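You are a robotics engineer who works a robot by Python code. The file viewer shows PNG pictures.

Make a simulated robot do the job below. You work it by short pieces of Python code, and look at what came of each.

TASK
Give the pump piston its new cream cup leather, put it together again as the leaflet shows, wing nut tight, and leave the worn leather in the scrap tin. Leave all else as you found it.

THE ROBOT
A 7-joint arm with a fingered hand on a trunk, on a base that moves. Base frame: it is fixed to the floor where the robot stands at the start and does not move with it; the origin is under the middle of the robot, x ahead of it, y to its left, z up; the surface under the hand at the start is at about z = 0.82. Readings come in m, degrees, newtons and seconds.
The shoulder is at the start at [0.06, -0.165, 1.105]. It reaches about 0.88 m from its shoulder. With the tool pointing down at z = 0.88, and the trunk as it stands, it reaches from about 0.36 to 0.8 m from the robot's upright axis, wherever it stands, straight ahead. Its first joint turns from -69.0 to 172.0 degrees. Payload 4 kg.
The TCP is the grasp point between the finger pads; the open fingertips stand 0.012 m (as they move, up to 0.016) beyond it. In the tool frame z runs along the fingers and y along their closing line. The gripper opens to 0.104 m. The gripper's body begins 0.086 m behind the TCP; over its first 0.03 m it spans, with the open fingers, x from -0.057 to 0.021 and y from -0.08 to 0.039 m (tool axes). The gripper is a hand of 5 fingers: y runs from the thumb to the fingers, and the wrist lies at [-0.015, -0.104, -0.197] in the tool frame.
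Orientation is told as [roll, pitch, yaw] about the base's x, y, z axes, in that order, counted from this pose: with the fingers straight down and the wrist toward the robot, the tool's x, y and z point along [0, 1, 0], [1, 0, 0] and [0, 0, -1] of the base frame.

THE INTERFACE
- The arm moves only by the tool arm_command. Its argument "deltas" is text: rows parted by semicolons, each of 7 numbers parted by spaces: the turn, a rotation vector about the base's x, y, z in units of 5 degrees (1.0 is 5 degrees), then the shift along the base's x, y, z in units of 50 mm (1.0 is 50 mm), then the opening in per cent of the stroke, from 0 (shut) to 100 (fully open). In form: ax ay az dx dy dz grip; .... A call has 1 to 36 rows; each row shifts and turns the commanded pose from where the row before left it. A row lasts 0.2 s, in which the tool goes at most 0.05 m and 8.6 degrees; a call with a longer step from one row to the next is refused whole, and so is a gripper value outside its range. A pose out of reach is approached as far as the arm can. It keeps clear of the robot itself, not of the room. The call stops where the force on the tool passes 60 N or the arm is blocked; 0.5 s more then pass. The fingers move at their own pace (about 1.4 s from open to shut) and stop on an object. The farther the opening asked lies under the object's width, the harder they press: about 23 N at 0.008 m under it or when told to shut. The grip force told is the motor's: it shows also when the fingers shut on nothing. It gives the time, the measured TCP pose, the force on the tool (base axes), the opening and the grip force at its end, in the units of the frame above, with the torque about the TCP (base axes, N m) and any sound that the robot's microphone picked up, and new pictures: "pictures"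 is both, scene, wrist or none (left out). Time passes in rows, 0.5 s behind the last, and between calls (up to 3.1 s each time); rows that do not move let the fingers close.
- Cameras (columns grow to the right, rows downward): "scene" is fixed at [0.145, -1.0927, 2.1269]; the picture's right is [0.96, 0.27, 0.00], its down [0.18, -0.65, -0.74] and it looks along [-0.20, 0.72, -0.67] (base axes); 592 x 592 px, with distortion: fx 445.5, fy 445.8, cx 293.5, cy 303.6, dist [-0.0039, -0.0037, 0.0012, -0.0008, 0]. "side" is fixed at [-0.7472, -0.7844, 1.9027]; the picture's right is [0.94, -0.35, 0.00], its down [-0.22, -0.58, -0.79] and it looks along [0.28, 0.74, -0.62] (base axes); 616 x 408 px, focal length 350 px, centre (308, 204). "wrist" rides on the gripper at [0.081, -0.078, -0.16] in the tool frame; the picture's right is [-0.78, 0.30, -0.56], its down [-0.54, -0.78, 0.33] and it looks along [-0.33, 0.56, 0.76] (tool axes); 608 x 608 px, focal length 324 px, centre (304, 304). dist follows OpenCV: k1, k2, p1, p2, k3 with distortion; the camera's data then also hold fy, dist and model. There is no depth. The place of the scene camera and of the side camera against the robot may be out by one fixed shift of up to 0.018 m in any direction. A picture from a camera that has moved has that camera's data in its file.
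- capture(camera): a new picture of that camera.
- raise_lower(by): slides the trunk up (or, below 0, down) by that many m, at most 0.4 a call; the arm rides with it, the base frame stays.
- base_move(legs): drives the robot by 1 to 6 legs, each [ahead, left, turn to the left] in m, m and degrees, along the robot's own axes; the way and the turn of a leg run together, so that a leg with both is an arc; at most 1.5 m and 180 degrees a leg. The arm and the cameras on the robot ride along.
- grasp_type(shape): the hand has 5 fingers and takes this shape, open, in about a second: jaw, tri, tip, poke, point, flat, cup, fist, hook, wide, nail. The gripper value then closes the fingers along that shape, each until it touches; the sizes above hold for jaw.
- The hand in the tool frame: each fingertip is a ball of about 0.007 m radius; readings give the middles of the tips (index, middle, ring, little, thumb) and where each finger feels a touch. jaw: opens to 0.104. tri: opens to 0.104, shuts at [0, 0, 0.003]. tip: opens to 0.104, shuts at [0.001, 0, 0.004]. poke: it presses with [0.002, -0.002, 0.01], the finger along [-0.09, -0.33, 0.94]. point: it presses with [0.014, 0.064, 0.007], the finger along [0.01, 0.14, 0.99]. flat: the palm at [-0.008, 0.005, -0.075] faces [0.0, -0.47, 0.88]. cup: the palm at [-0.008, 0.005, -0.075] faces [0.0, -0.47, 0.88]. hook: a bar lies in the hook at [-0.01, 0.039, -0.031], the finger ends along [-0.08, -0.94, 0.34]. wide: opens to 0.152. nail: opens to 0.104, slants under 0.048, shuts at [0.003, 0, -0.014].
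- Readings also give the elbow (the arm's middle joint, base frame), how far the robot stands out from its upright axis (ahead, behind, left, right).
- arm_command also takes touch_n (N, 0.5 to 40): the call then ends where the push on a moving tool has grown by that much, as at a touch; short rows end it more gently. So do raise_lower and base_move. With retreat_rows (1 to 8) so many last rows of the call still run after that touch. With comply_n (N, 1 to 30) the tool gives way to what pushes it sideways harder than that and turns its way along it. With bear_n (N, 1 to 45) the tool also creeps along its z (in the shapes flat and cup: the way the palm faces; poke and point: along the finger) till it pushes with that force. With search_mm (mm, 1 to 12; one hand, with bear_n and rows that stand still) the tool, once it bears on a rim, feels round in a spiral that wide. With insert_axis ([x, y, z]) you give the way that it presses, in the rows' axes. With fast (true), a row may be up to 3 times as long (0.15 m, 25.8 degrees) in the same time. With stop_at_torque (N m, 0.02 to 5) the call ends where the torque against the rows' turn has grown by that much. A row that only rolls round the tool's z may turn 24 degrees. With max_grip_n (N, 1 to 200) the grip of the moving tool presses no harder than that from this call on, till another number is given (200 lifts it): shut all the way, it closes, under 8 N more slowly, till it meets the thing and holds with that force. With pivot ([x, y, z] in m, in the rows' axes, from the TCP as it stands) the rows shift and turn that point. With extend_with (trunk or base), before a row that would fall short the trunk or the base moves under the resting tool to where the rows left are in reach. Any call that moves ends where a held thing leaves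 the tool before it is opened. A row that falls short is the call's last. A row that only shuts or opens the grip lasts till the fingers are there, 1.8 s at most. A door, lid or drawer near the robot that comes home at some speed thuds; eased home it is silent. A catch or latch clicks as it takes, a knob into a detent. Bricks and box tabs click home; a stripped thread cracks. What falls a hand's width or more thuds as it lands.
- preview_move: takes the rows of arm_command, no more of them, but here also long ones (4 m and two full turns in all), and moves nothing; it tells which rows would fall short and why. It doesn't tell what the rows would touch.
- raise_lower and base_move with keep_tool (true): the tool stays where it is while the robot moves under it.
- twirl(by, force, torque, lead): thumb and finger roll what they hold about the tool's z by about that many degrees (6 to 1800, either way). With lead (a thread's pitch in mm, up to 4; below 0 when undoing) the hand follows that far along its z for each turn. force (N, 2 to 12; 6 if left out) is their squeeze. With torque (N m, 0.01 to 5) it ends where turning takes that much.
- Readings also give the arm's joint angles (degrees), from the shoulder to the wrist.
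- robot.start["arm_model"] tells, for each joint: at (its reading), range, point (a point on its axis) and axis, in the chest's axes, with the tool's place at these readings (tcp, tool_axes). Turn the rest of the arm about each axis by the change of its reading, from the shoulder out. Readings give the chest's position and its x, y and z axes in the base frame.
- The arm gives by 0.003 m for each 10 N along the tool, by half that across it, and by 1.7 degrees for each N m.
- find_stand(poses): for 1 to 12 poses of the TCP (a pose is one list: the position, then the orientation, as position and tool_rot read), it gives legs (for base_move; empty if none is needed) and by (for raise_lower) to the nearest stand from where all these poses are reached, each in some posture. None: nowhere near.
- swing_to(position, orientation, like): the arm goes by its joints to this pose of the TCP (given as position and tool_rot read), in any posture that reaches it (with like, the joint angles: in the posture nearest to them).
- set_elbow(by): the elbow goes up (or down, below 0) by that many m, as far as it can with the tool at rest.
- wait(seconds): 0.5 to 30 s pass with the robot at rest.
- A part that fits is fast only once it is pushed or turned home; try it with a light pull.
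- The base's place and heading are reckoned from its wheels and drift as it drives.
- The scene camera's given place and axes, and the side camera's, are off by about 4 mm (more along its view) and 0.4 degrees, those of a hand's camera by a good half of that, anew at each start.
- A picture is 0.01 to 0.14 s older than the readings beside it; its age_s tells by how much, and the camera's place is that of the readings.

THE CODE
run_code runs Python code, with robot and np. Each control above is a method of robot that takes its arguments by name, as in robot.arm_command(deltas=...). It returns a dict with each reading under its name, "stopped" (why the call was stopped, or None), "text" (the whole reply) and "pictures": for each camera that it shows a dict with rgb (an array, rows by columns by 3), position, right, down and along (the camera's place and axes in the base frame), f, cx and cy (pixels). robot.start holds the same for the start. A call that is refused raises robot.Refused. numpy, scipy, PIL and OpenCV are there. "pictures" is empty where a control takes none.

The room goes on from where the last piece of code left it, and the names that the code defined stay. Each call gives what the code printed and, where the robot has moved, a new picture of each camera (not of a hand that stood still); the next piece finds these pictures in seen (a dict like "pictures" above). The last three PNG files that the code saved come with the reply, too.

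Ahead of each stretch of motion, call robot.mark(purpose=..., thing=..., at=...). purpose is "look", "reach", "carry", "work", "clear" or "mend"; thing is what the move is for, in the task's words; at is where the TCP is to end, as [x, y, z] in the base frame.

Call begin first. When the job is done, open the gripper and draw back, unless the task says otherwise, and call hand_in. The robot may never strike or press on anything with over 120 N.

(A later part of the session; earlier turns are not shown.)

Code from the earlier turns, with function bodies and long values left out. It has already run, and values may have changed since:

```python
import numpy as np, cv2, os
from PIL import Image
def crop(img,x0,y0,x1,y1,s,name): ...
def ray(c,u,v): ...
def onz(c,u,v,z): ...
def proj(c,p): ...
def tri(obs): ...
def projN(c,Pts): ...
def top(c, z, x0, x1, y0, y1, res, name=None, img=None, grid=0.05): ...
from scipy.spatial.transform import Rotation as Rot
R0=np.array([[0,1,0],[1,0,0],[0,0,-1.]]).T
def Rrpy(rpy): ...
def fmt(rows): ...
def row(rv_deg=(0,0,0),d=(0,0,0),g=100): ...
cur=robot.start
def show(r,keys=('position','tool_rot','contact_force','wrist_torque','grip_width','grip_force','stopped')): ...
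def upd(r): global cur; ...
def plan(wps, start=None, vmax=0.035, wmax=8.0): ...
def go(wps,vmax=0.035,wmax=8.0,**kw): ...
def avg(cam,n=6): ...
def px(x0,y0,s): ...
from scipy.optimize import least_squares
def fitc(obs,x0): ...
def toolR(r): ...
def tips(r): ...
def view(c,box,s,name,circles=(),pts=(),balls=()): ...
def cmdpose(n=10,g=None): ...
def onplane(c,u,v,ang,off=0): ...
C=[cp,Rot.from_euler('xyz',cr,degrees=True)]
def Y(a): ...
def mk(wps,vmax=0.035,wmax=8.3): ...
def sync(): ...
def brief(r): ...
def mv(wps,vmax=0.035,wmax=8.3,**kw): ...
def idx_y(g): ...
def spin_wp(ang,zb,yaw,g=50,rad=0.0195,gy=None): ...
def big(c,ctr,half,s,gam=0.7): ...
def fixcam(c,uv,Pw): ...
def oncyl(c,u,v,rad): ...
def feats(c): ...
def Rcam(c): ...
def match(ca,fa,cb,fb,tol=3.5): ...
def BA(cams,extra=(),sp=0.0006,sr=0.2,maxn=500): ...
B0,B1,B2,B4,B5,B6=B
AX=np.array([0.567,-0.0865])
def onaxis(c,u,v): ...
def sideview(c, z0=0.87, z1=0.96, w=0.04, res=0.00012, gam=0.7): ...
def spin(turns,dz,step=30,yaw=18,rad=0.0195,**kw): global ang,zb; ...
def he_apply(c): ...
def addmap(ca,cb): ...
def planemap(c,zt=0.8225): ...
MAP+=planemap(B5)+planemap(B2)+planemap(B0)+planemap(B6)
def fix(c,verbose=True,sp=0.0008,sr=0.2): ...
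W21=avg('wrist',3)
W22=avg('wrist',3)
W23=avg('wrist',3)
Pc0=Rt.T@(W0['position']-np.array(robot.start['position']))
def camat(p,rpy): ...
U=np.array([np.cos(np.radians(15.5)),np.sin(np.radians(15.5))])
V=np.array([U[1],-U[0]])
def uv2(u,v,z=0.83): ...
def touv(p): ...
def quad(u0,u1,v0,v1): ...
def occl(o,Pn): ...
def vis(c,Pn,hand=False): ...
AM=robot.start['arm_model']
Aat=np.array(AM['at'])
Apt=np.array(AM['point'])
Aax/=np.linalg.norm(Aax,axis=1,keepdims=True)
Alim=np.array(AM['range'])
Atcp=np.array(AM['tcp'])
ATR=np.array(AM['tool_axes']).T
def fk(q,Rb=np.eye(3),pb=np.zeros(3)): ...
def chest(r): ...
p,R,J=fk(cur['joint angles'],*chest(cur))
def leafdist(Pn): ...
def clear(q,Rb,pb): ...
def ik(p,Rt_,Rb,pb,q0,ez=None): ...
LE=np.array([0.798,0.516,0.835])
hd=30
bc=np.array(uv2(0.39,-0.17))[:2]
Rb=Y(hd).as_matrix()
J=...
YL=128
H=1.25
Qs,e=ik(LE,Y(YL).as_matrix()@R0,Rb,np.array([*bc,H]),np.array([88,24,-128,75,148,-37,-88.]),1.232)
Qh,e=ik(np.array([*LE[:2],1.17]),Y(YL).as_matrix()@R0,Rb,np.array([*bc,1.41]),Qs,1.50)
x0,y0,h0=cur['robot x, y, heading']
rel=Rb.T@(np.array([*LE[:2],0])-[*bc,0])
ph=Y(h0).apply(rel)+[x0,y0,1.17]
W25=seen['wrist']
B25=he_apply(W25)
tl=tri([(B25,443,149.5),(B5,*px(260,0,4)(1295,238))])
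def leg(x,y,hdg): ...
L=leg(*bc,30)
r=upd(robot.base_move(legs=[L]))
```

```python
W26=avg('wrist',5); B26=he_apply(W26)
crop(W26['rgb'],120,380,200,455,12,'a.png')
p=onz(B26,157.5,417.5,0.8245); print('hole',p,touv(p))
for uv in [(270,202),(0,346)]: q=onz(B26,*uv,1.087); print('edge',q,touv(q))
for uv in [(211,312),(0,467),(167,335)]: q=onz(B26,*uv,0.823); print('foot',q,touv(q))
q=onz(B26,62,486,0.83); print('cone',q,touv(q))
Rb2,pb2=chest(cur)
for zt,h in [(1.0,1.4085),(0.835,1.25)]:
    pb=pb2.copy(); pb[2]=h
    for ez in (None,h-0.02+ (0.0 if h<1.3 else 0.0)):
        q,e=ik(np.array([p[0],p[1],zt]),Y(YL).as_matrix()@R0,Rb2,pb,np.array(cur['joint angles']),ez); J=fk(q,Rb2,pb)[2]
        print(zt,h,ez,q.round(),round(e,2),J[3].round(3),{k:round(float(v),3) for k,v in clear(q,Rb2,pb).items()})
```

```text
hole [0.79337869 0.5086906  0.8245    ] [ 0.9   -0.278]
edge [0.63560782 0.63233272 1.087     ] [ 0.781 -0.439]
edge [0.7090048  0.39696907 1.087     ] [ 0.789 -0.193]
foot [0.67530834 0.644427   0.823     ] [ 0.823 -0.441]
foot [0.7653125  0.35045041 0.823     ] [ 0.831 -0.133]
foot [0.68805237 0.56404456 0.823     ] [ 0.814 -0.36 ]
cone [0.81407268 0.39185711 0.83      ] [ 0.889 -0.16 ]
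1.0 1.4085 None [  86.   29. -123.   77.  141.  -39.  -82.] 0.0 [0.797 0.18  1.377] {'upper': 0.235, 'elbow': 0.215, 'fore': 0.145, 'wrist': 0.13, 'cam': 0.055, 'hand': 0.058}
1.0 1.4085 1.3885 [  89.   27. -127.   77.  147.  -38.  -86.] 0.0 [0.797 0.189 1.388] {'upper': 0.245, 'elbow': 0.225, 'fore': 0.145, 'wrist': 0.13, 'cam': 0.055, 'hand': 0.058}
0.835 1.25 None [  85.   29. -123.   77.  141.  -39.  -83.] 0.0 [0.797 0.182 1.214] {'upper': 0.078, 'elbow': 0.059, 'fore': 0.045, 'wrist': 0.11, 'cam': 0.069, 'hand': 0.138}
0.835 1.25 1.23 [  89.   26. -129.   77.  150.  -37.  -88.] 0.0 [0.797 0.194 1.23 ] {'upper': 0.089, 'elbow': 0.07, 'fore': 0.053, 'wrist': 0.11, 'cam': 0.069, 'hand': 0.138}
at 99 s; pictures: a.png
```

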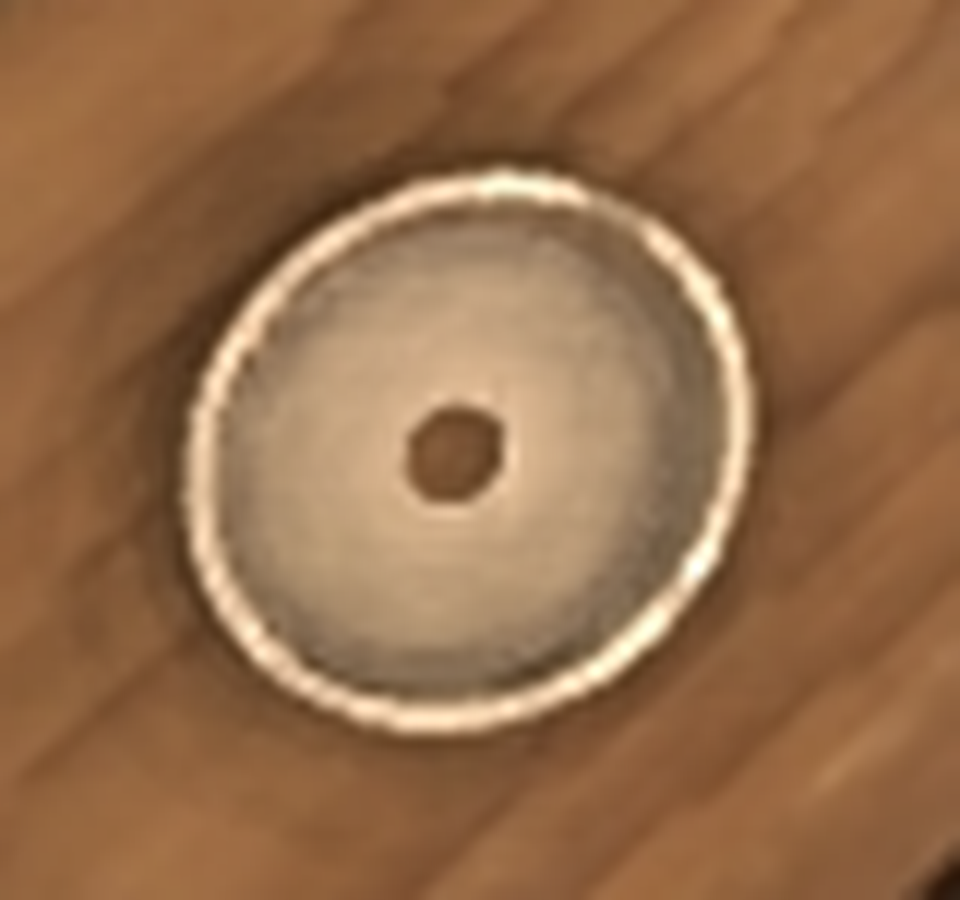

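```python
LE=np.array([0.7934,0.5087,0.835])
print(sync()); C[0]=np.array(cur['position']); C[1]=Rot.from_euler('xyz',cur['tool_rot'],degrees=True)
robot.mark(purpose='reach',thing='new cream cup leather',at=[float(x) for x in LE])
r=mv([([*LE[:2],1.01],YL,74)],vmax=0.03)
def nowclear(dz=0):
    Rb_,pb_=chest(cur); pb_=pb_+[0,0,dz]; return {k:round(float(v),3) for k,v in clear(np.array(cur['joint angles']),Rb_,pb_).items()}
print(cur['joint angles'],cur['elbow'],cur['chest position']); print(nowclear(),nowclear(0.835-cur['position'][2]))
```

```text
(array([0.7912, 0.5178, 1.17  ]), array([ -0. ,  -0.2, 128.1]))
time: 101.0 | position: [0.7929, 0.5079, 1.0085] | tool_rot: [0.0, -0.2, 128.2] | contact_force: [0.0, 0.1, 0.0] | wrist_torque: [-0.02, 0.0, 0.02] | grip_width: 0.0773 | grip_force: 0.0 | fingertips: [[0.0086, 0.0445, 0.0042], [-0.0082, 0.0458, 0.0038], [-0.025, -0.0073, -0.0552], [-0.0361, -0.0081, -0.0624], [0.0, -0.0457, 0.0022]]
[83.8, 31.0, -116.7, 78.9, 133.0, -41.5, -77.0] [0.7957, 0.1672, 1.3675] [0.326, 0.2651, 1.4108]
{'upper': 0.229, 'elbow': 0.209, 'fore': 0.147, 'wrist': 0.133, 'cam': 0.06, 'hand': 0.053} {'upper': 0.067, 'elbow': 0.048, 'fore': 0.035, 'wrist': 0.106, 'cam': 0.065, 'hand': 0.134}
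at 101 s; pictures: scene, wrist, side
```

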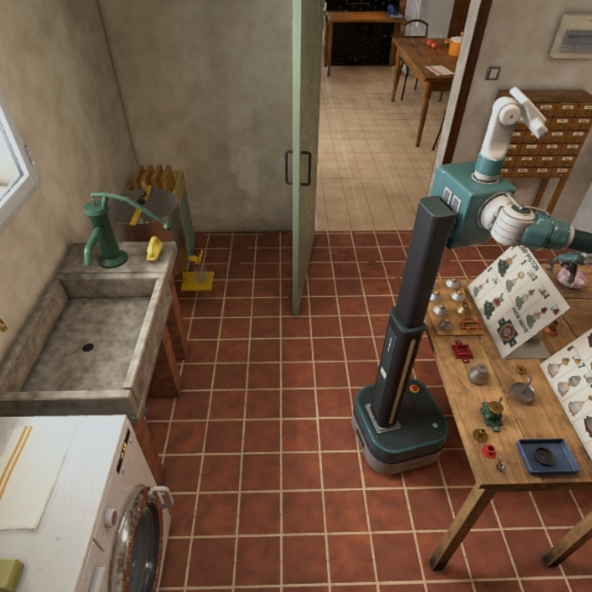

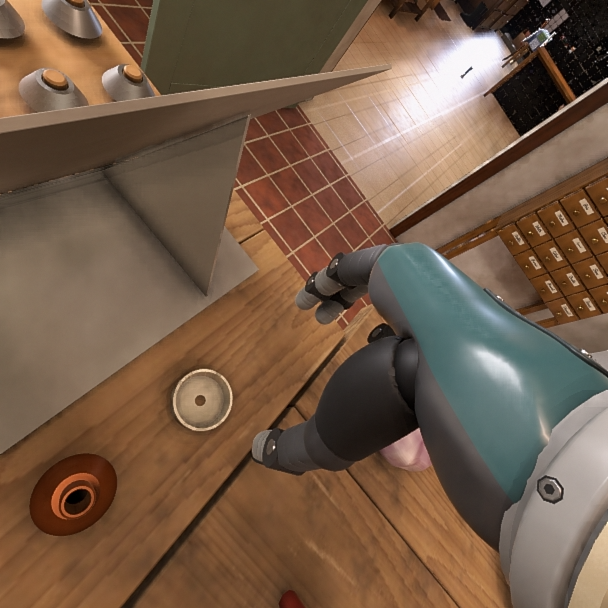

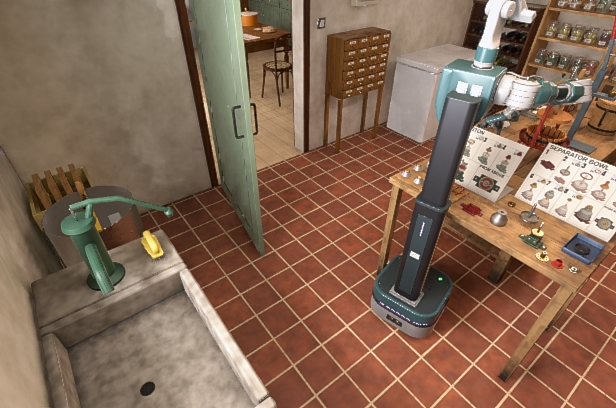

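```python
W27=avg('wrist',4); B27=he_apply(W27)
print('hole',onz(B27,200.3,400.3,0.8245),tri([(B26,157.5,417.5),(B27,200.3,400.3)]))
r=upd(robot.set_elbow(by=0.03)); brief(r); print(cur['joint angles'],cur['elbow'],nowclear(0.835-cur['position'][2]))
assert min(nowclear(0.835-cur['position'][2]).values())>0.04
r=upd(robot.raise_lower(by=-0.14)); brief(r); C[0]=C[0]+[0,0,-0.14]; print(cur['joint angles'],cur['elbow'],nowclear())
W28=avg('wrist',4); B28=he_apply(W28); t=tips(cur)
view(B28,(190,280,370,470),5.5,'a.png',circles=[(*LE[:2],0.8365,0.0295),(*LE[:2],0.8245,0.0058)],balls=[(t[0],0.007),(t[1],0.007),(t[4],0.007)])
```

```text
hole [0.79333557 0.50928973 0.8245    ] (array([0.79317216, 0.50772076, 0.82941732]), [array([-0., -0.]), array([0., 0.])])
time: 101.8 | position: [0.792, 0.5091, 1.0088] | tool_rot: [-0.1, -0.2, 128.2] | contact_force: [0.5, 0.0, -0.1] | wrist_torque: [-0.01, -0.02, 0.02] | grip_width: 0.0773 | grip_force: 0.0 | fingertips: [[0.0086, 0.0445, 0.0042], [-0.0082, 0.0458, 0.0038], [-0.025, -0.0073, -0.0552], [-0.0361, -0.0081, -0.0624], [0.0, -0.0457, 0.0022]]
[89.9, 27.5, -127.8, 78.8, 147.1, -37.2, -85.2] [0.7947, 0.1869, 1.3999] {'upper': 0.084, 'elbow': 0.066, 'fore': 0.049, 'wrist': 0.106, 'cam': 0.065, 'hand': 0.134}
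time: 104.0 | position: [0.7926, 0.5086, 0.8695] | tool_rot: [-0.1, -0.1, 128.2] | contact_force: [-0.5, -0.2, -0.5] | wrist_torque: [0.02, -0.03, 0.02] | grip_width: 0.0773 | grip_force: 0.0 | fingertips: [[0.0086, 0.0445, 0.0042], [-0.0082, 0.0458, 0.0038], [-0.025, -0.0073, -0.0552], [-0.0361, -0.0081, -0.0624], [0.0, -0.0457, 0.0022]]
[90.9, 27.6, -128.4, 79.3, 147.9, -37.3, -85.2] [0.7987, 0.1899, 1.2596] {'upper': 0.117, 'elbow': 0.099, 'fore': 0.069, 'wrist': 0.098, 'cam': 0.048, 'hand': 0.117}
at 104 s; pictures: scene, wrist, side, a.png
```

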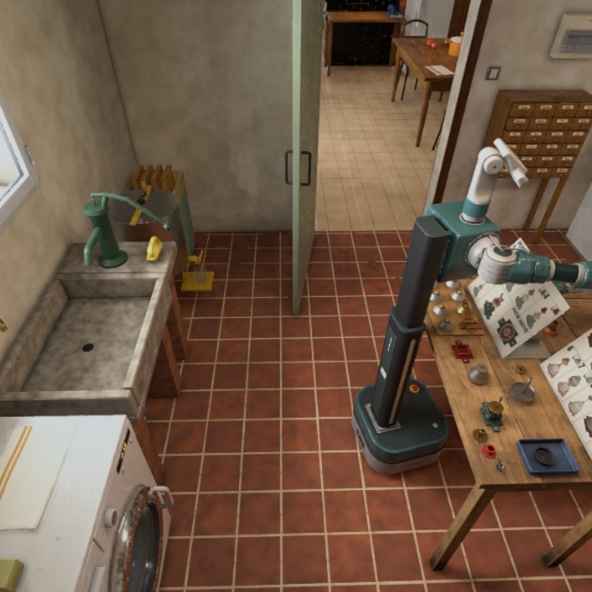

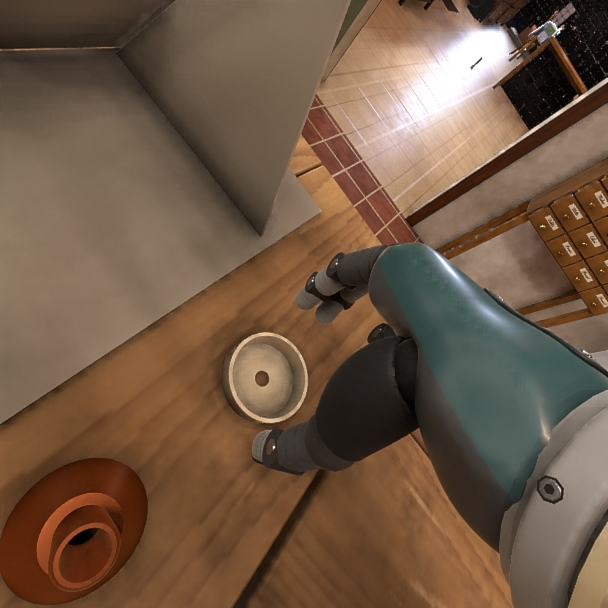

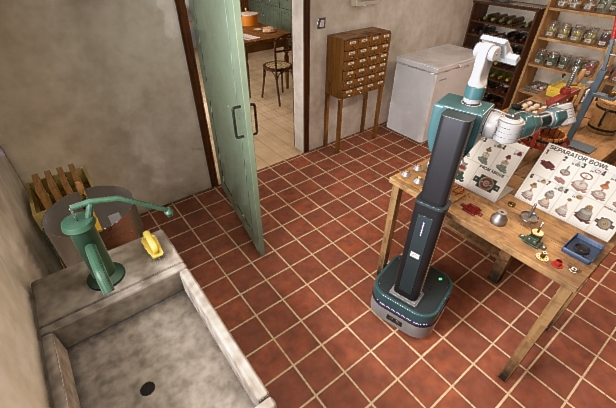

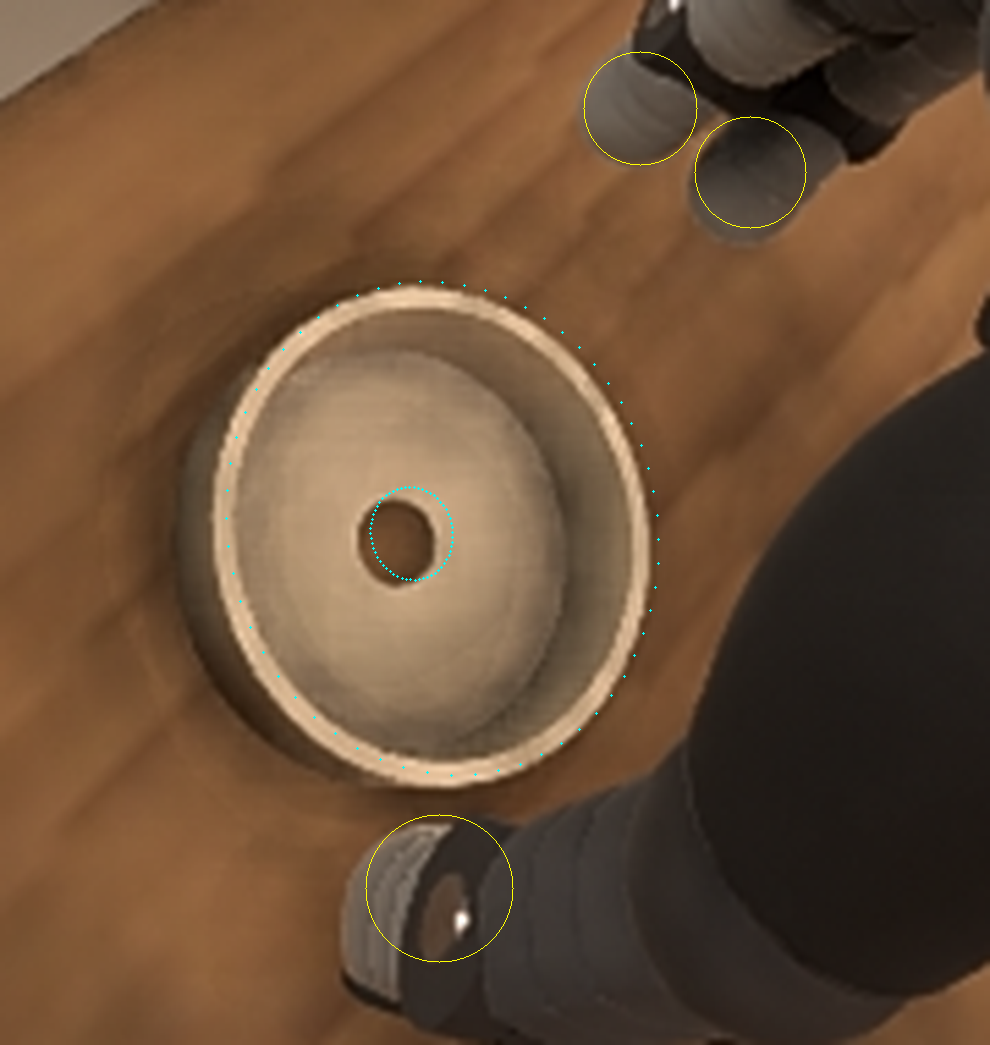

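```python
fz=px(190,280,5.5)
rim=[fz(*p) for p in [(213,520),(240,650),(330,755),(440,787),(560,745),(630,660),(652,550),(620,420),(540,325),(425,285),(310,320),(240,405)]]
for z in (0.8355,0.8365,0.838):
    Pn=np.array([onz(B28,u,v,z)[:2] for u,v in rim]); s=least_squares(lambda x:np.linalg.norm(Pn-x[:2],axis=1)-x[2],[0.79,0.5,0.03]).x; print(z,s.round(4))
Pn=np.array([onz(B28,u,v,0.8365)[:2] for u,v in rim]); s=least_squares(lambda x:np.linalg.norm(Pn-x[:2],axis=1)-x[2],[0.79,0.5,0.03]).x
C[0]=np.array(cur['position']); C[1]=Rot.from_euler('xyz',cur['tool_rot'],degrees=True)
LE=np.array([s[0],s[1],0.8345])
r=mv([([*LE[:2],0.852],YL,72,2),(LE,YL,69,4)],touch_n=3)
print(cur['elbow'],nowclear())
W29=avg('wrist',3); t=tips(cur)
view(he_apply(W29),(200,280,370,470),5.5,'a.png',circles=[(*LE[:2],0.8365,0.0295),(*LE[:2],0.8245,0.0058)],balls=[(t[0],0.007),(t[1],0.007),(t[4],0.007)])
```

```text
0.8355 [0.7938 0.5076 0.0299]
0.8365 [0.7937 0.507  0.0298]
0.838 [0.7936 0.5062 0.0295]
time: 106.0 | position: [0.7934, 0.507, 0.8337] | tool_rot: [0.1, -0.2, 127.8] | contact_force: [-0.1, 0.2, 0.5] | wrist_torque: [0.03, 0.0, 0.03] | grip_width: 0.0721 | grip_force: 0.1 | fingertips: [[0.0087, 0.0434, 0.0034], [-0.0088, 0.0424, 0.0039], [-0.025, -0.0073, -0.0552], [-0.0365, -0.008, -0.0623], [-0.0001, -0.0432, 0.0032]]
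[0.7933, 0.1796, 1.2145] {'upper': 0.077, 'elbow': 0.057, 'fore': 0.042, 'wrist': 0.109, 'cam': 0.068, 'hand': 0.137}
at 106 s; pictures: scene, wrist, side, a.png
```

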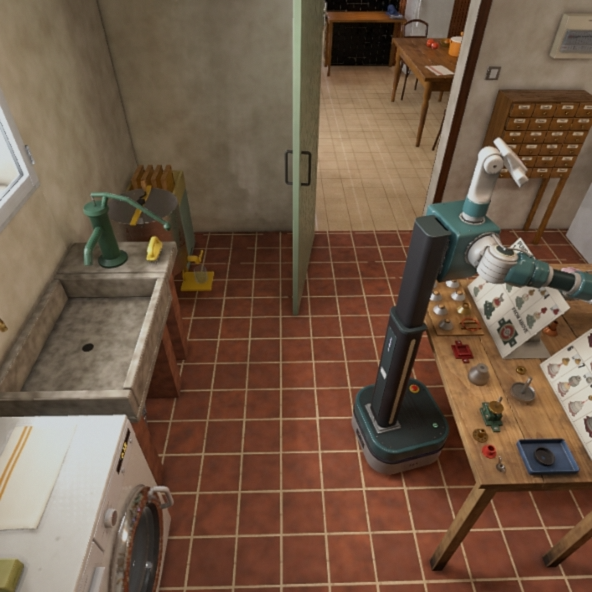

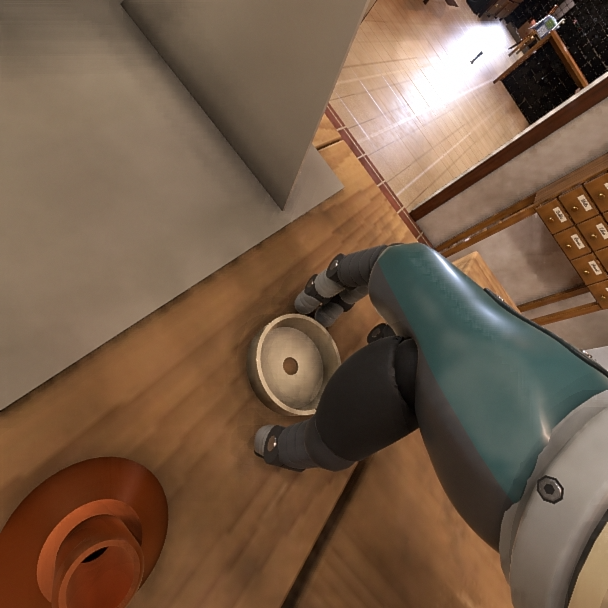

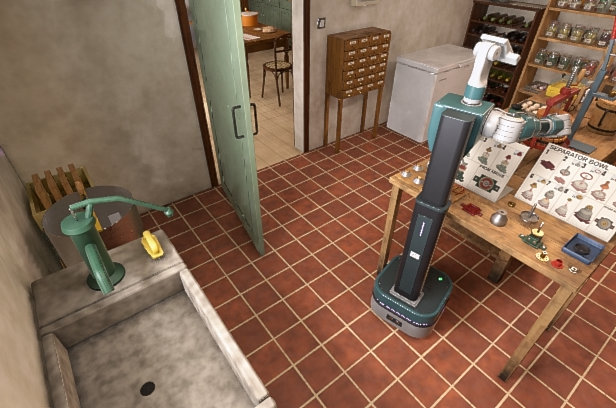

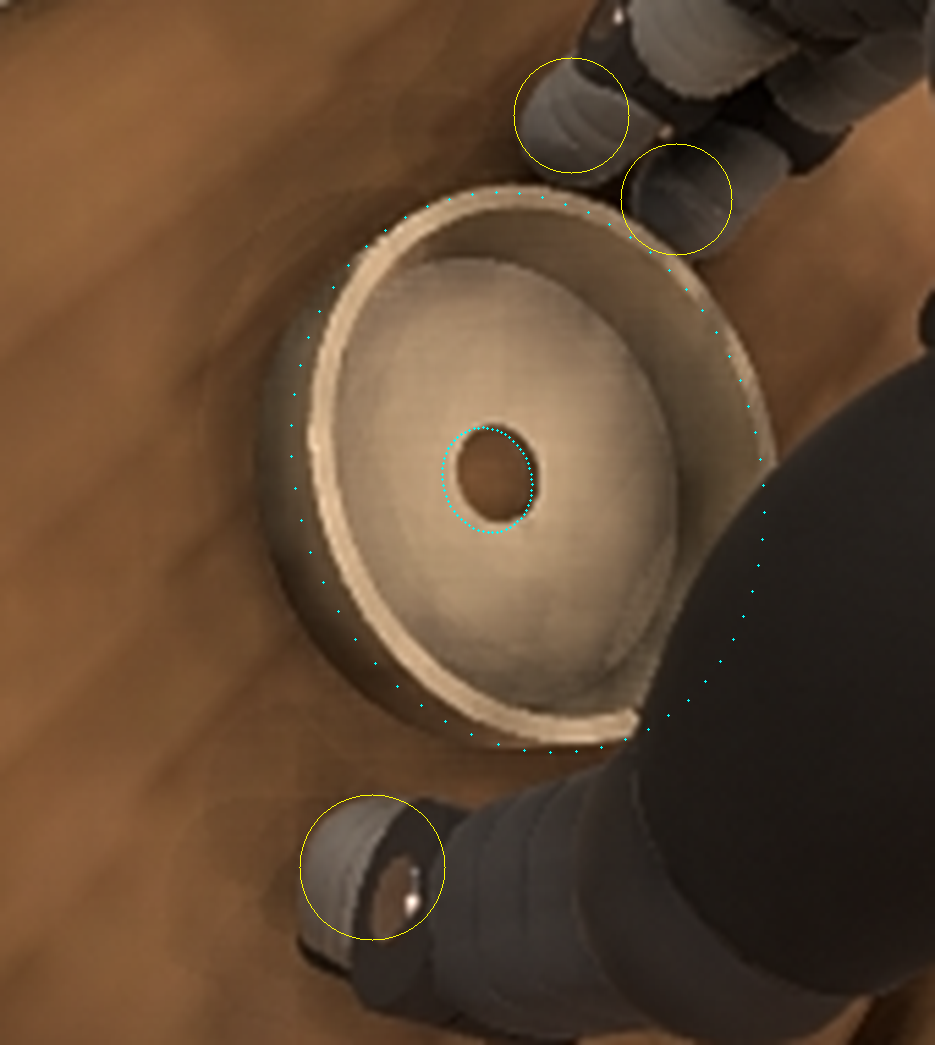

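```python
r=mv([(C[0],C[1],0)],max_grip_n=8)
W30=avg('wrist',3)
assert 0.04<cur['grip_width']<0.06
robot.mark(purpose='carry',thing='new cream cup leather',at=[*AX,0.897])
r=upd(robot.raise_lower(by=0.14)); brief(r); C[0]=C[0]+[0,0,0.14]
assert 0.04<cur['grip_width']<0.06
r=mv([([*LE[:2],1.17],YL,0)],vmax=0.03)
W31=avg('wrist',3); print(cur['joint angles'],cur['elbow'],cur['chest position'])
a=W30['rgb'][290:450,210:370]; b=W31['rgb'][290:450,210:370]
Image.fromarray(np.hstack([a,b])).resize((1680,840),Image.LANCZOS).save('a.png')
```

```text
time: 107.8 | position: [0.7932, 0.5071, 0.8336] | tool_rot: [0.1, -0.2, 127.8] | contact_force: [-0.2, -1.4, 0.5] | mean force: [-0.06, 0.09, -0.05] | wrist_torque: [0.0, -0.01, -0.02] | grip_width: 0.05 | grip_force: 7.8 | fingertips: [[0.0094, 0.0312, 0.0036], [-0.0091, 0.0309, 0.0041], [-0.0252, -0.0067, -0.0597], [-0.0356, -0.0083, -0.0656], [0.0003, -0.0355, 0.003]] | touch: [[0.0081, 0.0267, 0.0042], [-0.0074, 0.0268, 0.0037], -, -, [0.0016, -0.0289, 0.003]]
time: 110.0 | position: [0.7947, 0.5062, 0.9732] | tool_rot: [0.1, -0.2, 127.8] | contact_force: [-0.7, 0.5, -0.6] | wrist_torque: [0.02, 0.02, -0.01] | grip_width: 0.0499 | grip_force: 8.3 | fingertips: [[0.009, 0.0312, 0.0037], [-0.0091, 0.0309, 0.0041], [-0.0248, -0.0044, -0.0665], [-0.0367, -0.0062, -0.0709], [0.0003, -0.0355, 0.003]] | touch: [[0.0071, 0.0264, 0.004], [-0.0076, 0.0264, 0.0038], -, -, [0.0009, -0.0297, 0.0025]]
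time: 112.5 | position: [0.7945, 0.5059, 1.1663] | tool_rot: [0.1, -0.2, 127.8] | contact_force: [0.6, 0.0, -0.3] | wrist_torque: [0.03, -0.01, 0.0] | grip_width: 0.0495 | grip_force: 8.1 | fingertips: [[0.009, 0.0312, 0.0037], [-0.0091, 0.0309, 0.0041], [-0.0248, -0.0044, -0.0665], [-0.0367, -0.0062, -0.0709], [0.0003, -0.0355, 0.003]] | touch: [[0.0076, 0.026, 0.0041], [-0.007, 0.0261, 0.0037], -, -, [0.0009, -0.0298, 0.0022]]
[104.4, 35.7, -118.6, 90.1, 138.4, -49.6, -66.7] [0.7924, 0.1371, 1.4669] [0.3276, 0.2654, 1.4064]
at 113 s; pictures: scene, wrist, side, a.png
```

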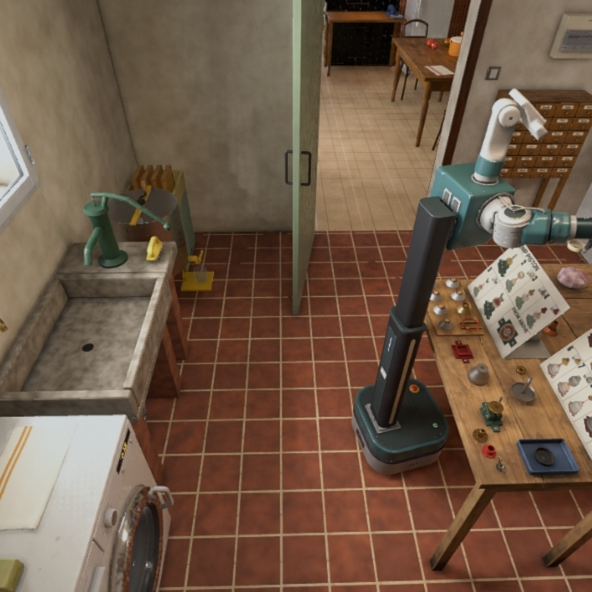

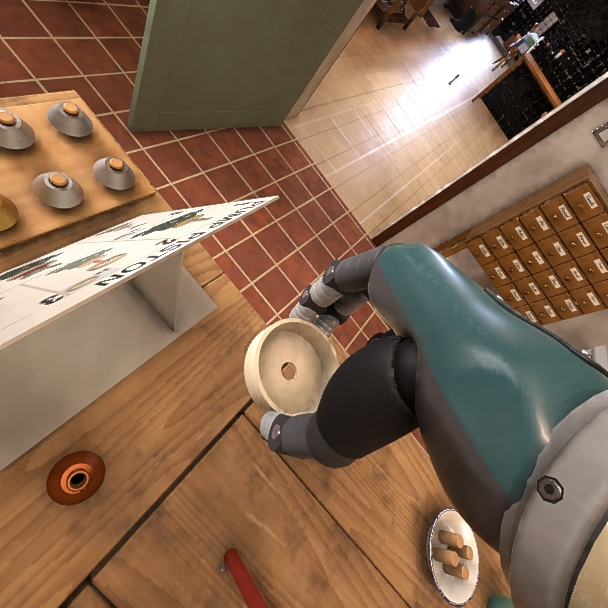

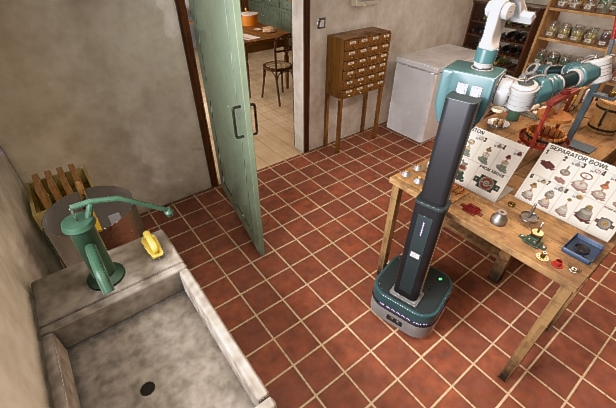

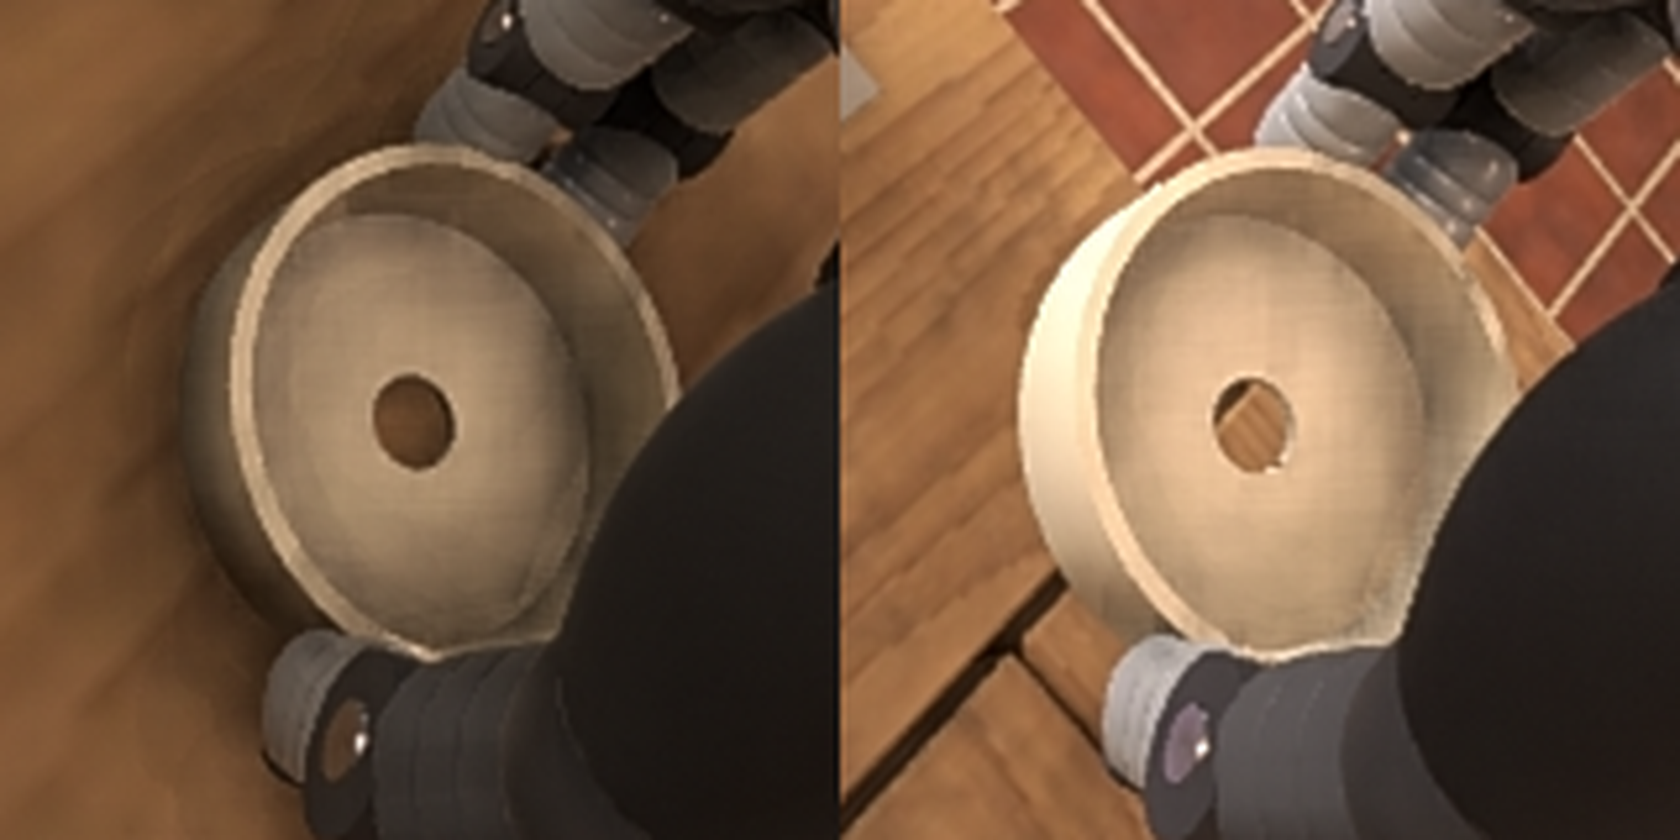

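```python
L=leg(0.003,0.0,-0.1); print(L)
r=upd(robot.base_move(legs=[L])); brief(r); print(cur['robot x, y, heading'])
C[0]=np.array(cur['position']); C[1]=Rot.from_euler('xyz',cur['tool_rot'],degrees=True)
r=mv([([*AX,1.20],15,0)])
W32=avg('wrist',4); print(cur['joint angles'],cur['elbow'])
view(he_apply(W32),(100,300,260,460),6,'a.png',circles=[(*AX,0.935,0.004),(*AX,0.885,0.026)])
```

```text
[-0.3825979625729492, -0.17428070540935348, -30.400000000000002]
time: 115.5 | position: [0.548, -0.0242, 1.1663] | tool_rot: [0.0, 0.1, 96.4] | contact_force: [0.4, -0.4, -0.8] | wrist_torque: [0.02, 0.0, 0.04] | grip_width: 0.0494 | grip_force: 7.4 | fingertips: [[0.009, 0.0312, 0.0037], [-0.0091, 0.0309, 0.0041], [-0.0248, -0.0044, -0.0665], [-0.0367, -0.0062, -0.0709], [0.0003, -0.0355, 0.003]] | touch: [[0.0078, 0.0259, 0.0051], [-0.0067, 0.0258, 0.0046], -, -, [0.002, -0.0298, 0.0036]]
[0.0229, 0.0167, -0.9]
time: 118.2 | position: [0.5685, -0.0858, 1.2015] | tool_rot: [-0.1, 0.0, 14.9] | contact_force: [-0.2, -0.1, -0.1] | wrist_torque: [0.0, -0.01, -0.01] | grip_width: 0.0494 | grip_force: 8.0 | fingertips: [[0.009, 0.0312, 0.0037], [-0.0091, 0.0309, 0.0041], [-0.0248, -0.0044, -0.0665], [-0.0367, -0.0062, -0.0709], [0.0003, -0.0355, 0.003]] | touch: [[0.0082, 0.0259, 0.0025], [-0.0078, 0.0262, 0.004], -, -, [0.0007, -0.0301, 0.0026]]
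[115.9, 44.9, -123.4, 115.0, 64.9, -48.7, 66.2] [0.3076, -0.3804, 1.5048]
at 118 s; pictures: scene, wrist, side, a.png
```

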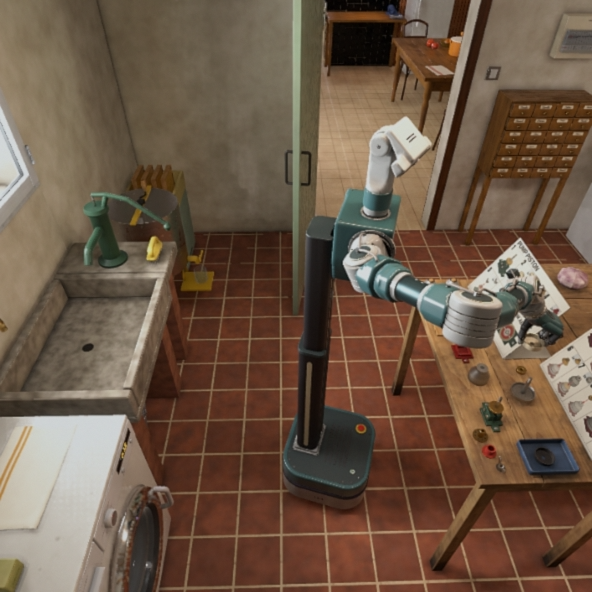

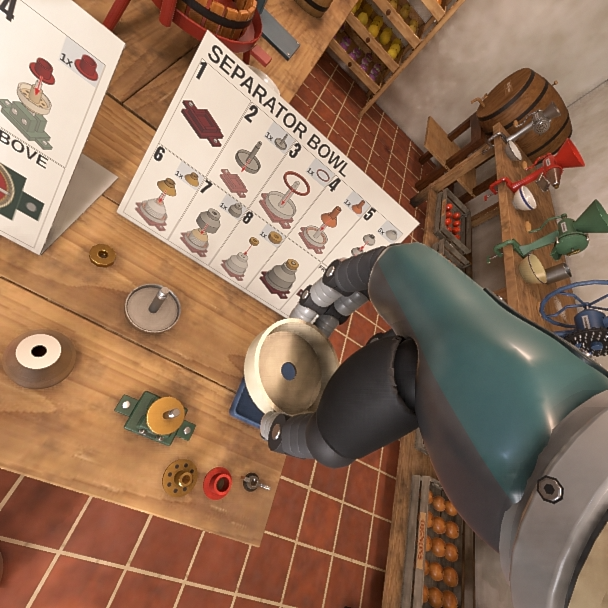

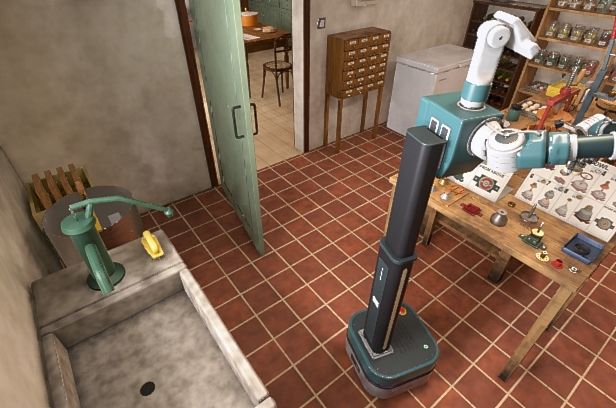

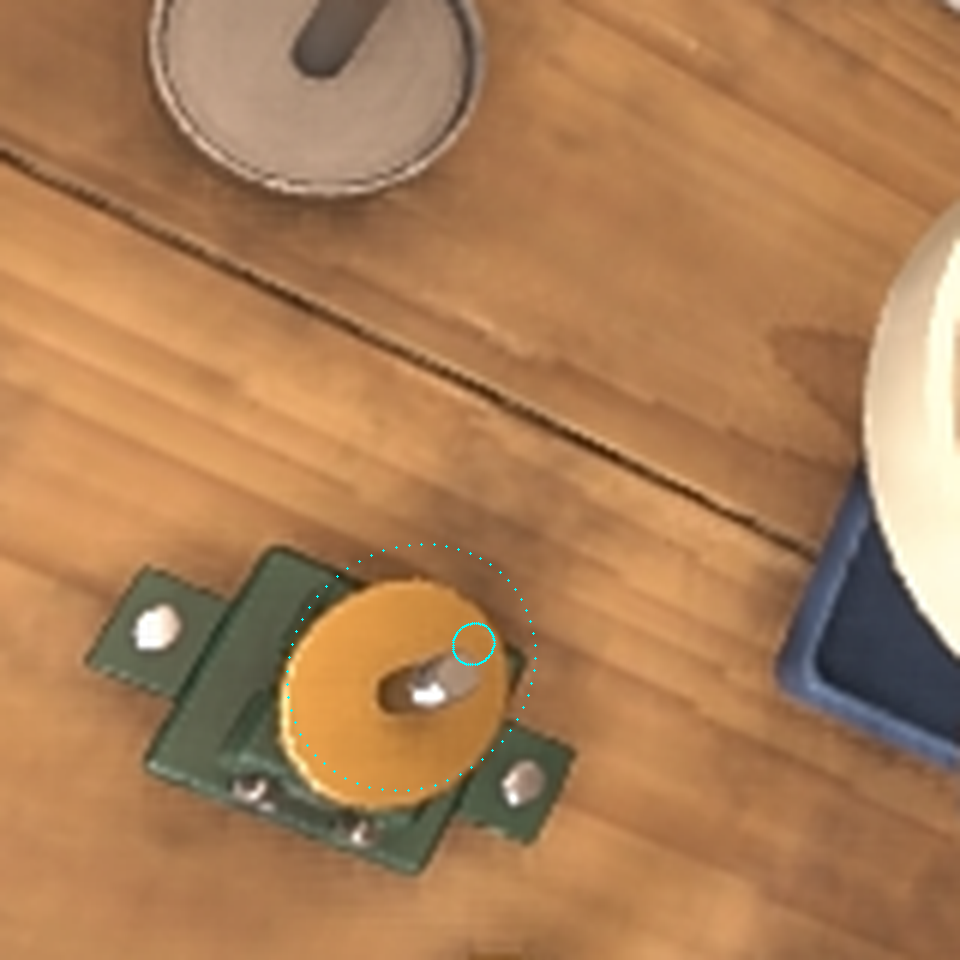

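```python
from scipy.spatial import cKDTree
AXM=np.array([0.567,-0.0865])
OFF=dict(R=np.eye(3),t=np.zeros(3))   # odometry = R@map + t
def tomap(c):
    c=dict(c); c['position']=OFF['R'].T@(c['position']-OFF['t'])
    for k in ('right','down','along'): c[k]=OFF['R'].T@c[k]
    return c
def m2o(p): p=np.array(p,float); q=OFF['R']@(p if len(p)==3 else np.array([*p,0.85]))+OFF['t']; return q[:len(p)]
def loc(c,rad=6,sp=0.002,sr=0.3,verbose=True,mapl=None):
    mapl=MAP if mapl is None else mapl
    c=tomap(he_apply(c)); f=feats(c); Pm=np.array([m[0] for m in mapl]); Dm=np.array([m[1] for m in mapl])
    u,v=projN(c,Pm); T=cKDTree(np.stack([u,v],1)); pr=[]
    for uv,d in zip(*f):
        idx=T.query_ball_point(uv,rad)
        if idx:
            ds=np.linalg.norm(Dm[idx]-d,axis=1); k=np.argmin(ds)
            if ds[k]<200: pr.append((Pm[idx[k]],uv))
    Xp=np.array([p for p,_ in pr]); Uo=np.array([u for _,u in pr]); R=Rcam(c); arm=np.array([0,0.03,0.19]); tcp=c['position']+R@arm
    def un(x):
        Rn=Rot.from_rotvec(x[3:]).as_matrix()@R; return Rn,tcp+x[:3]-Rn@arm
    def res(x,s):
        Rn,Pn=un(x); q=(Xp-Pn)@Rn; e=(303.5+324.1*q[:,:2]/q[:,2:]-Uo)/s
        e=e/np.sqrt(1+(e**2).sum(1,keepdims=True)/3)
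        return np.concatenate([e.ravel(),x[:3]/sp,x[3:]/np.radians(sr)])
    x=np.zeros(6)
    for s in (rad/2,rad/4,1,0.5): x=least_squares(res,x,args=(s,),x_scale=0.001).x
    Rn,Pn=un(x); q=(Xp-Pn)@Rn; e=np.linalg.norm(303.5+324.1*q[:,:2]/q[:,2:]-Uo,axis=1)
    if verbose: print('loc: n',len(pr),'inl',(e<0.7).sum(),'dpos',(x[:3]*1000).round(1),'drot',np.degrees(x[3:]).round(2))
    c['position']=Pn; c['right'],c['down'],c['along']=Rn.T; c['x']=x; c['tcp0']=tcp; return c
def incam(c,p): return (np.array(p)-c['position'])@Rcam(c)
L32=loc(W32,14,0.01,1.0)
def setoff(Lc,z=True):
    x=Lc['x']; Rz=Y(-np.degrees(x[5])).as_matrix(); pm=Lc['tcp0']+x[:3]; po=OFF['R']@Lc['tcp0']+OFF['t']
    # keep the offset exact at the piston
    a=np.array([*AXM,0.92]); dR=Rot.from_rotvec(x[3:]).as_matrix(); ao=OFF['R']@(Lc['tcp0']+dR.T@(a-pm))+OFF['t']
    OFF['R']=OFF['R']@Rz; OFF['t']=ao-OFF['R']@a
    return ao
print(setoff(L32))
robot.mark(purpose='carry',thing='new cream cup leather',at=[*[float(x) for x in m2o(AXM)],0.897])
r=upd(robot.raise_lower(by=-0.225)); brief(r); C[0]=C[0]+[0,0,-0.225]
W33=avg('wrist',4); L33=loc(W33)
print('axis now',setoff(L33),'C',C[0])
view(L33,(130,300,360,460),5,'a.png',circles=[(*AXM,0.935,0.004),(*AXM,0.885,0.0245)],pts=[(0.5519,-0.0424,0.8337)])
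```

```text
loc: n 1910 inl 443 dpos [ 6.   1.5 -0.5] drot [0.06 0.01 0.74]
[ 0.56105988 -0.08814152  0.9204914 ]
time: 121.5 | position: [0.567, -0.0856, 0.9764] | tool_rot: [0.0, 0.0, 14.9] | contact_force: [-0.2, -0.4, -0.5] | wrist_torque: [0.01, -0.01, -0.04] | grip_width: 0.049 | grip_force: 7.6 | fingertips: [[0.0093, 0.0312, 0.0035], [-0.0091, 0.0309, 0.0041], [-0.0248, -0.0044, -0.0665], [-0.0367, -0.0062, -0.0709], [0.0004, -0.0347, 0.0034]] | touch: [[0.0082, 0.0257, 0.0041], [-0.0073, 0.0253, 0.004], -, -, [0.0005, -0.0299, 0.003]]
loc: n 3002 inl 911 dpos [-0.4  1.3  0.4] drot [ 0.    0.01 -0.08]
axis now [ 0.5614088 -0.089514   0.9201234] C [ 0.567  -0.0865  0.975 ]
at 122 s; pictures: scene, wrist, side, a.png
```

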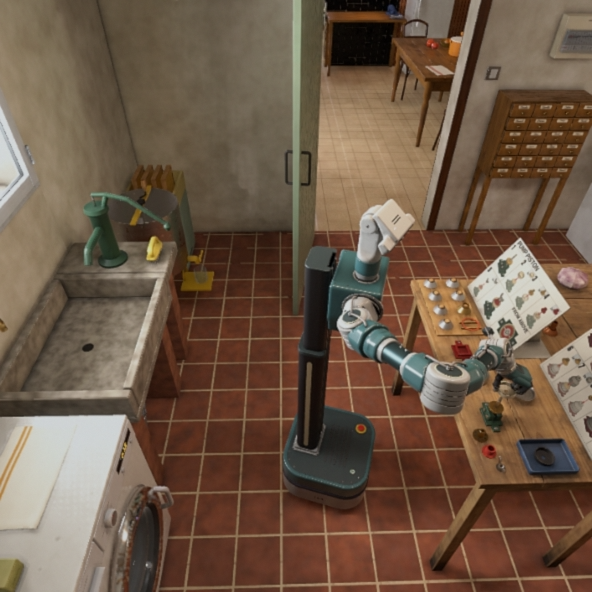

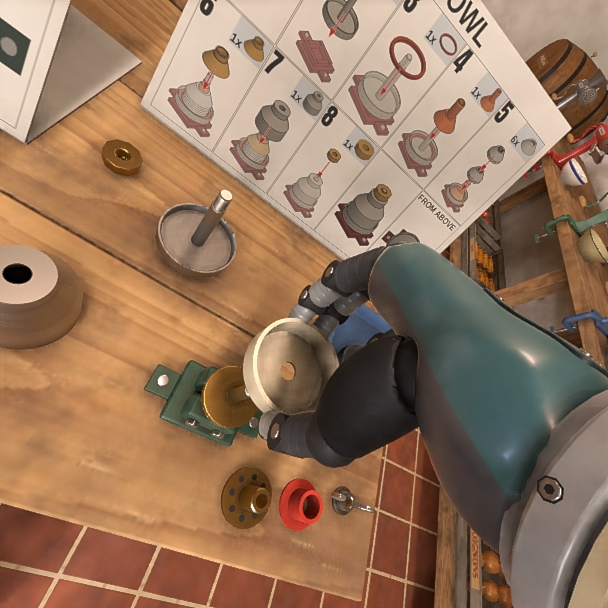

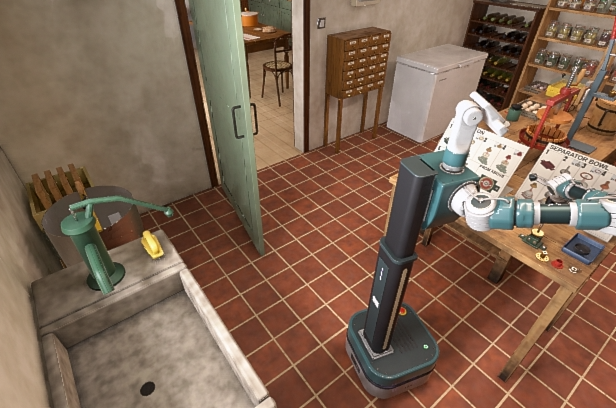

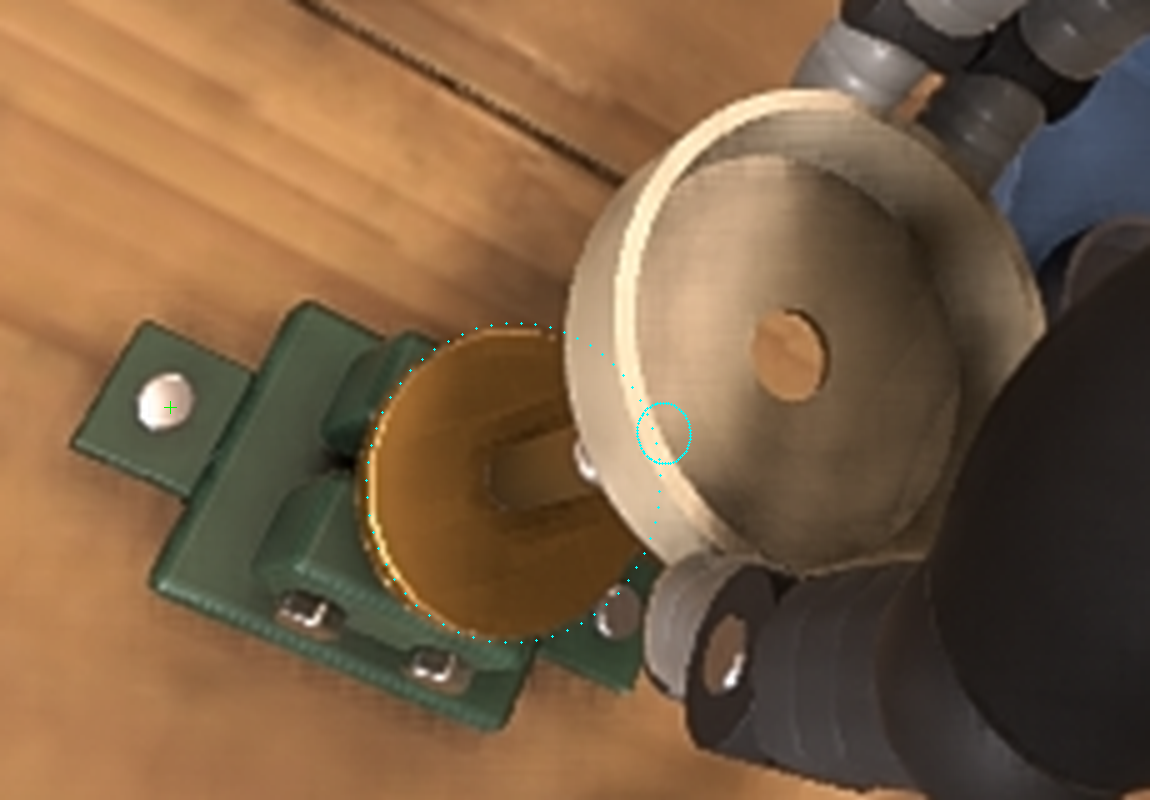

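```python
def oldloc(c):
    sv=dict(OFF); OFF['R']=np.eye(3); OFF['t']=np.zeros(3)
    L_=loc(c,4.5,0.001,0.2); OFF.update(sv); return L_
L22=oldloc(W22); L23=oldloc(W23); L21=oldloc(W21)
print('rod top in 21,22',onaxis(L21,*px(220,280,6)(695,408)),onaxis(L22,*px(210,290,5.25)(671,322)))
ref=incam(L22,[*AXM,0.8875]); print('ref px',proj(L22,[*AXM,0.8875]))
def held(Lc,refc): return Lc['position']+Rcam(Lc)@refc
hp=px(130,300,5)(791,356); print('hole px',hp)
refL=np.array([(hp[0]-303.5)/324.1,(hp[1]-303.5)/324.1,1])*ref[2]
h=held(L33,refL); print('hole in map',h,held(L33,ref))
d=OFF['R']@np.array([*(AXM-h[:2]),0]); print(d)
tgt=C[0]+d+[0,0,0.9425-h[2]]; print(tgt)
r=mv([(C[0]+d+[0,0,-0.008],14.3,0,2),(tgt,14.3,0,2)])
W34=avg('wrist',4); L34=loc(W34); h=held(L34,refL); print('hole in map',h,AXM-h[:2])
view(L34,(220,310,350,430),8,'a.png',circles=[(*AXM,0.935,0.004),(*h,0.0058)])
```

```text
loc: n 2311 inl 685 dpos [-0.1  0.8  0.6] drot [0.01 0.04 0.02]
loc: n 3117 inl 947 dpos [0.3 0.5 0.3] drot [-0.05  0.01  0.  ]
loc: n 2293 inl 696 dpos [-0.2  1.   0.1] drot [ 0.05 -0.01  0.12]
rod top in 21,22 (np.float64(0.9345), np.float64(0.0001)) (np.float64(0.9348), np.float64(0.0))
ref px [288.46434472 368.06778373]
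hole px (287.8, 370.8)
hole in map [ 0.57177303 -0.08447077  0.96610409] [ 0.57297713 -0.08353324  0.96688541]
[-0.00479599 -0.00197436  0.        ]
[ 0.56220401 -0.08847436  0.95139591]
time: 122.8 | position: [0.5632, -0.0882, 0.9515] | tool_rot: [0.1, 0.1, 14.5] | contact_force: [1.0, 0.0, -0.3] | wrist_torque: [-0.04, 0.03, 0.0] | grip_width: 0.0489 | grip_force: 8.2 | fingertips: [[0.0093, 0.0312, 0.0035], [-0.0091, 0.0309, 0.0041], [-0.0248, -0.0044, -0.0665], [-0.0367, -0.0062, -0.0709], [-0.0011, -0.035, 0.0028]] | touch: [[0.0083, 0.0261, 0.0042], [-0.0073, 0.0263, 0.0045], -, -, [0.0002, -0.0299, 0.0035]]
loc: n 3404 inl 880 dpos [ 0.4 -1.3 -0.4] drot [0.01 0.1  0.09]
hole in map [ 0.56728149 -0.08674212  0.94217731] [-0.00028149  0.00024212]
at 123 s; pictures: scene, wrist, side, a.png
```

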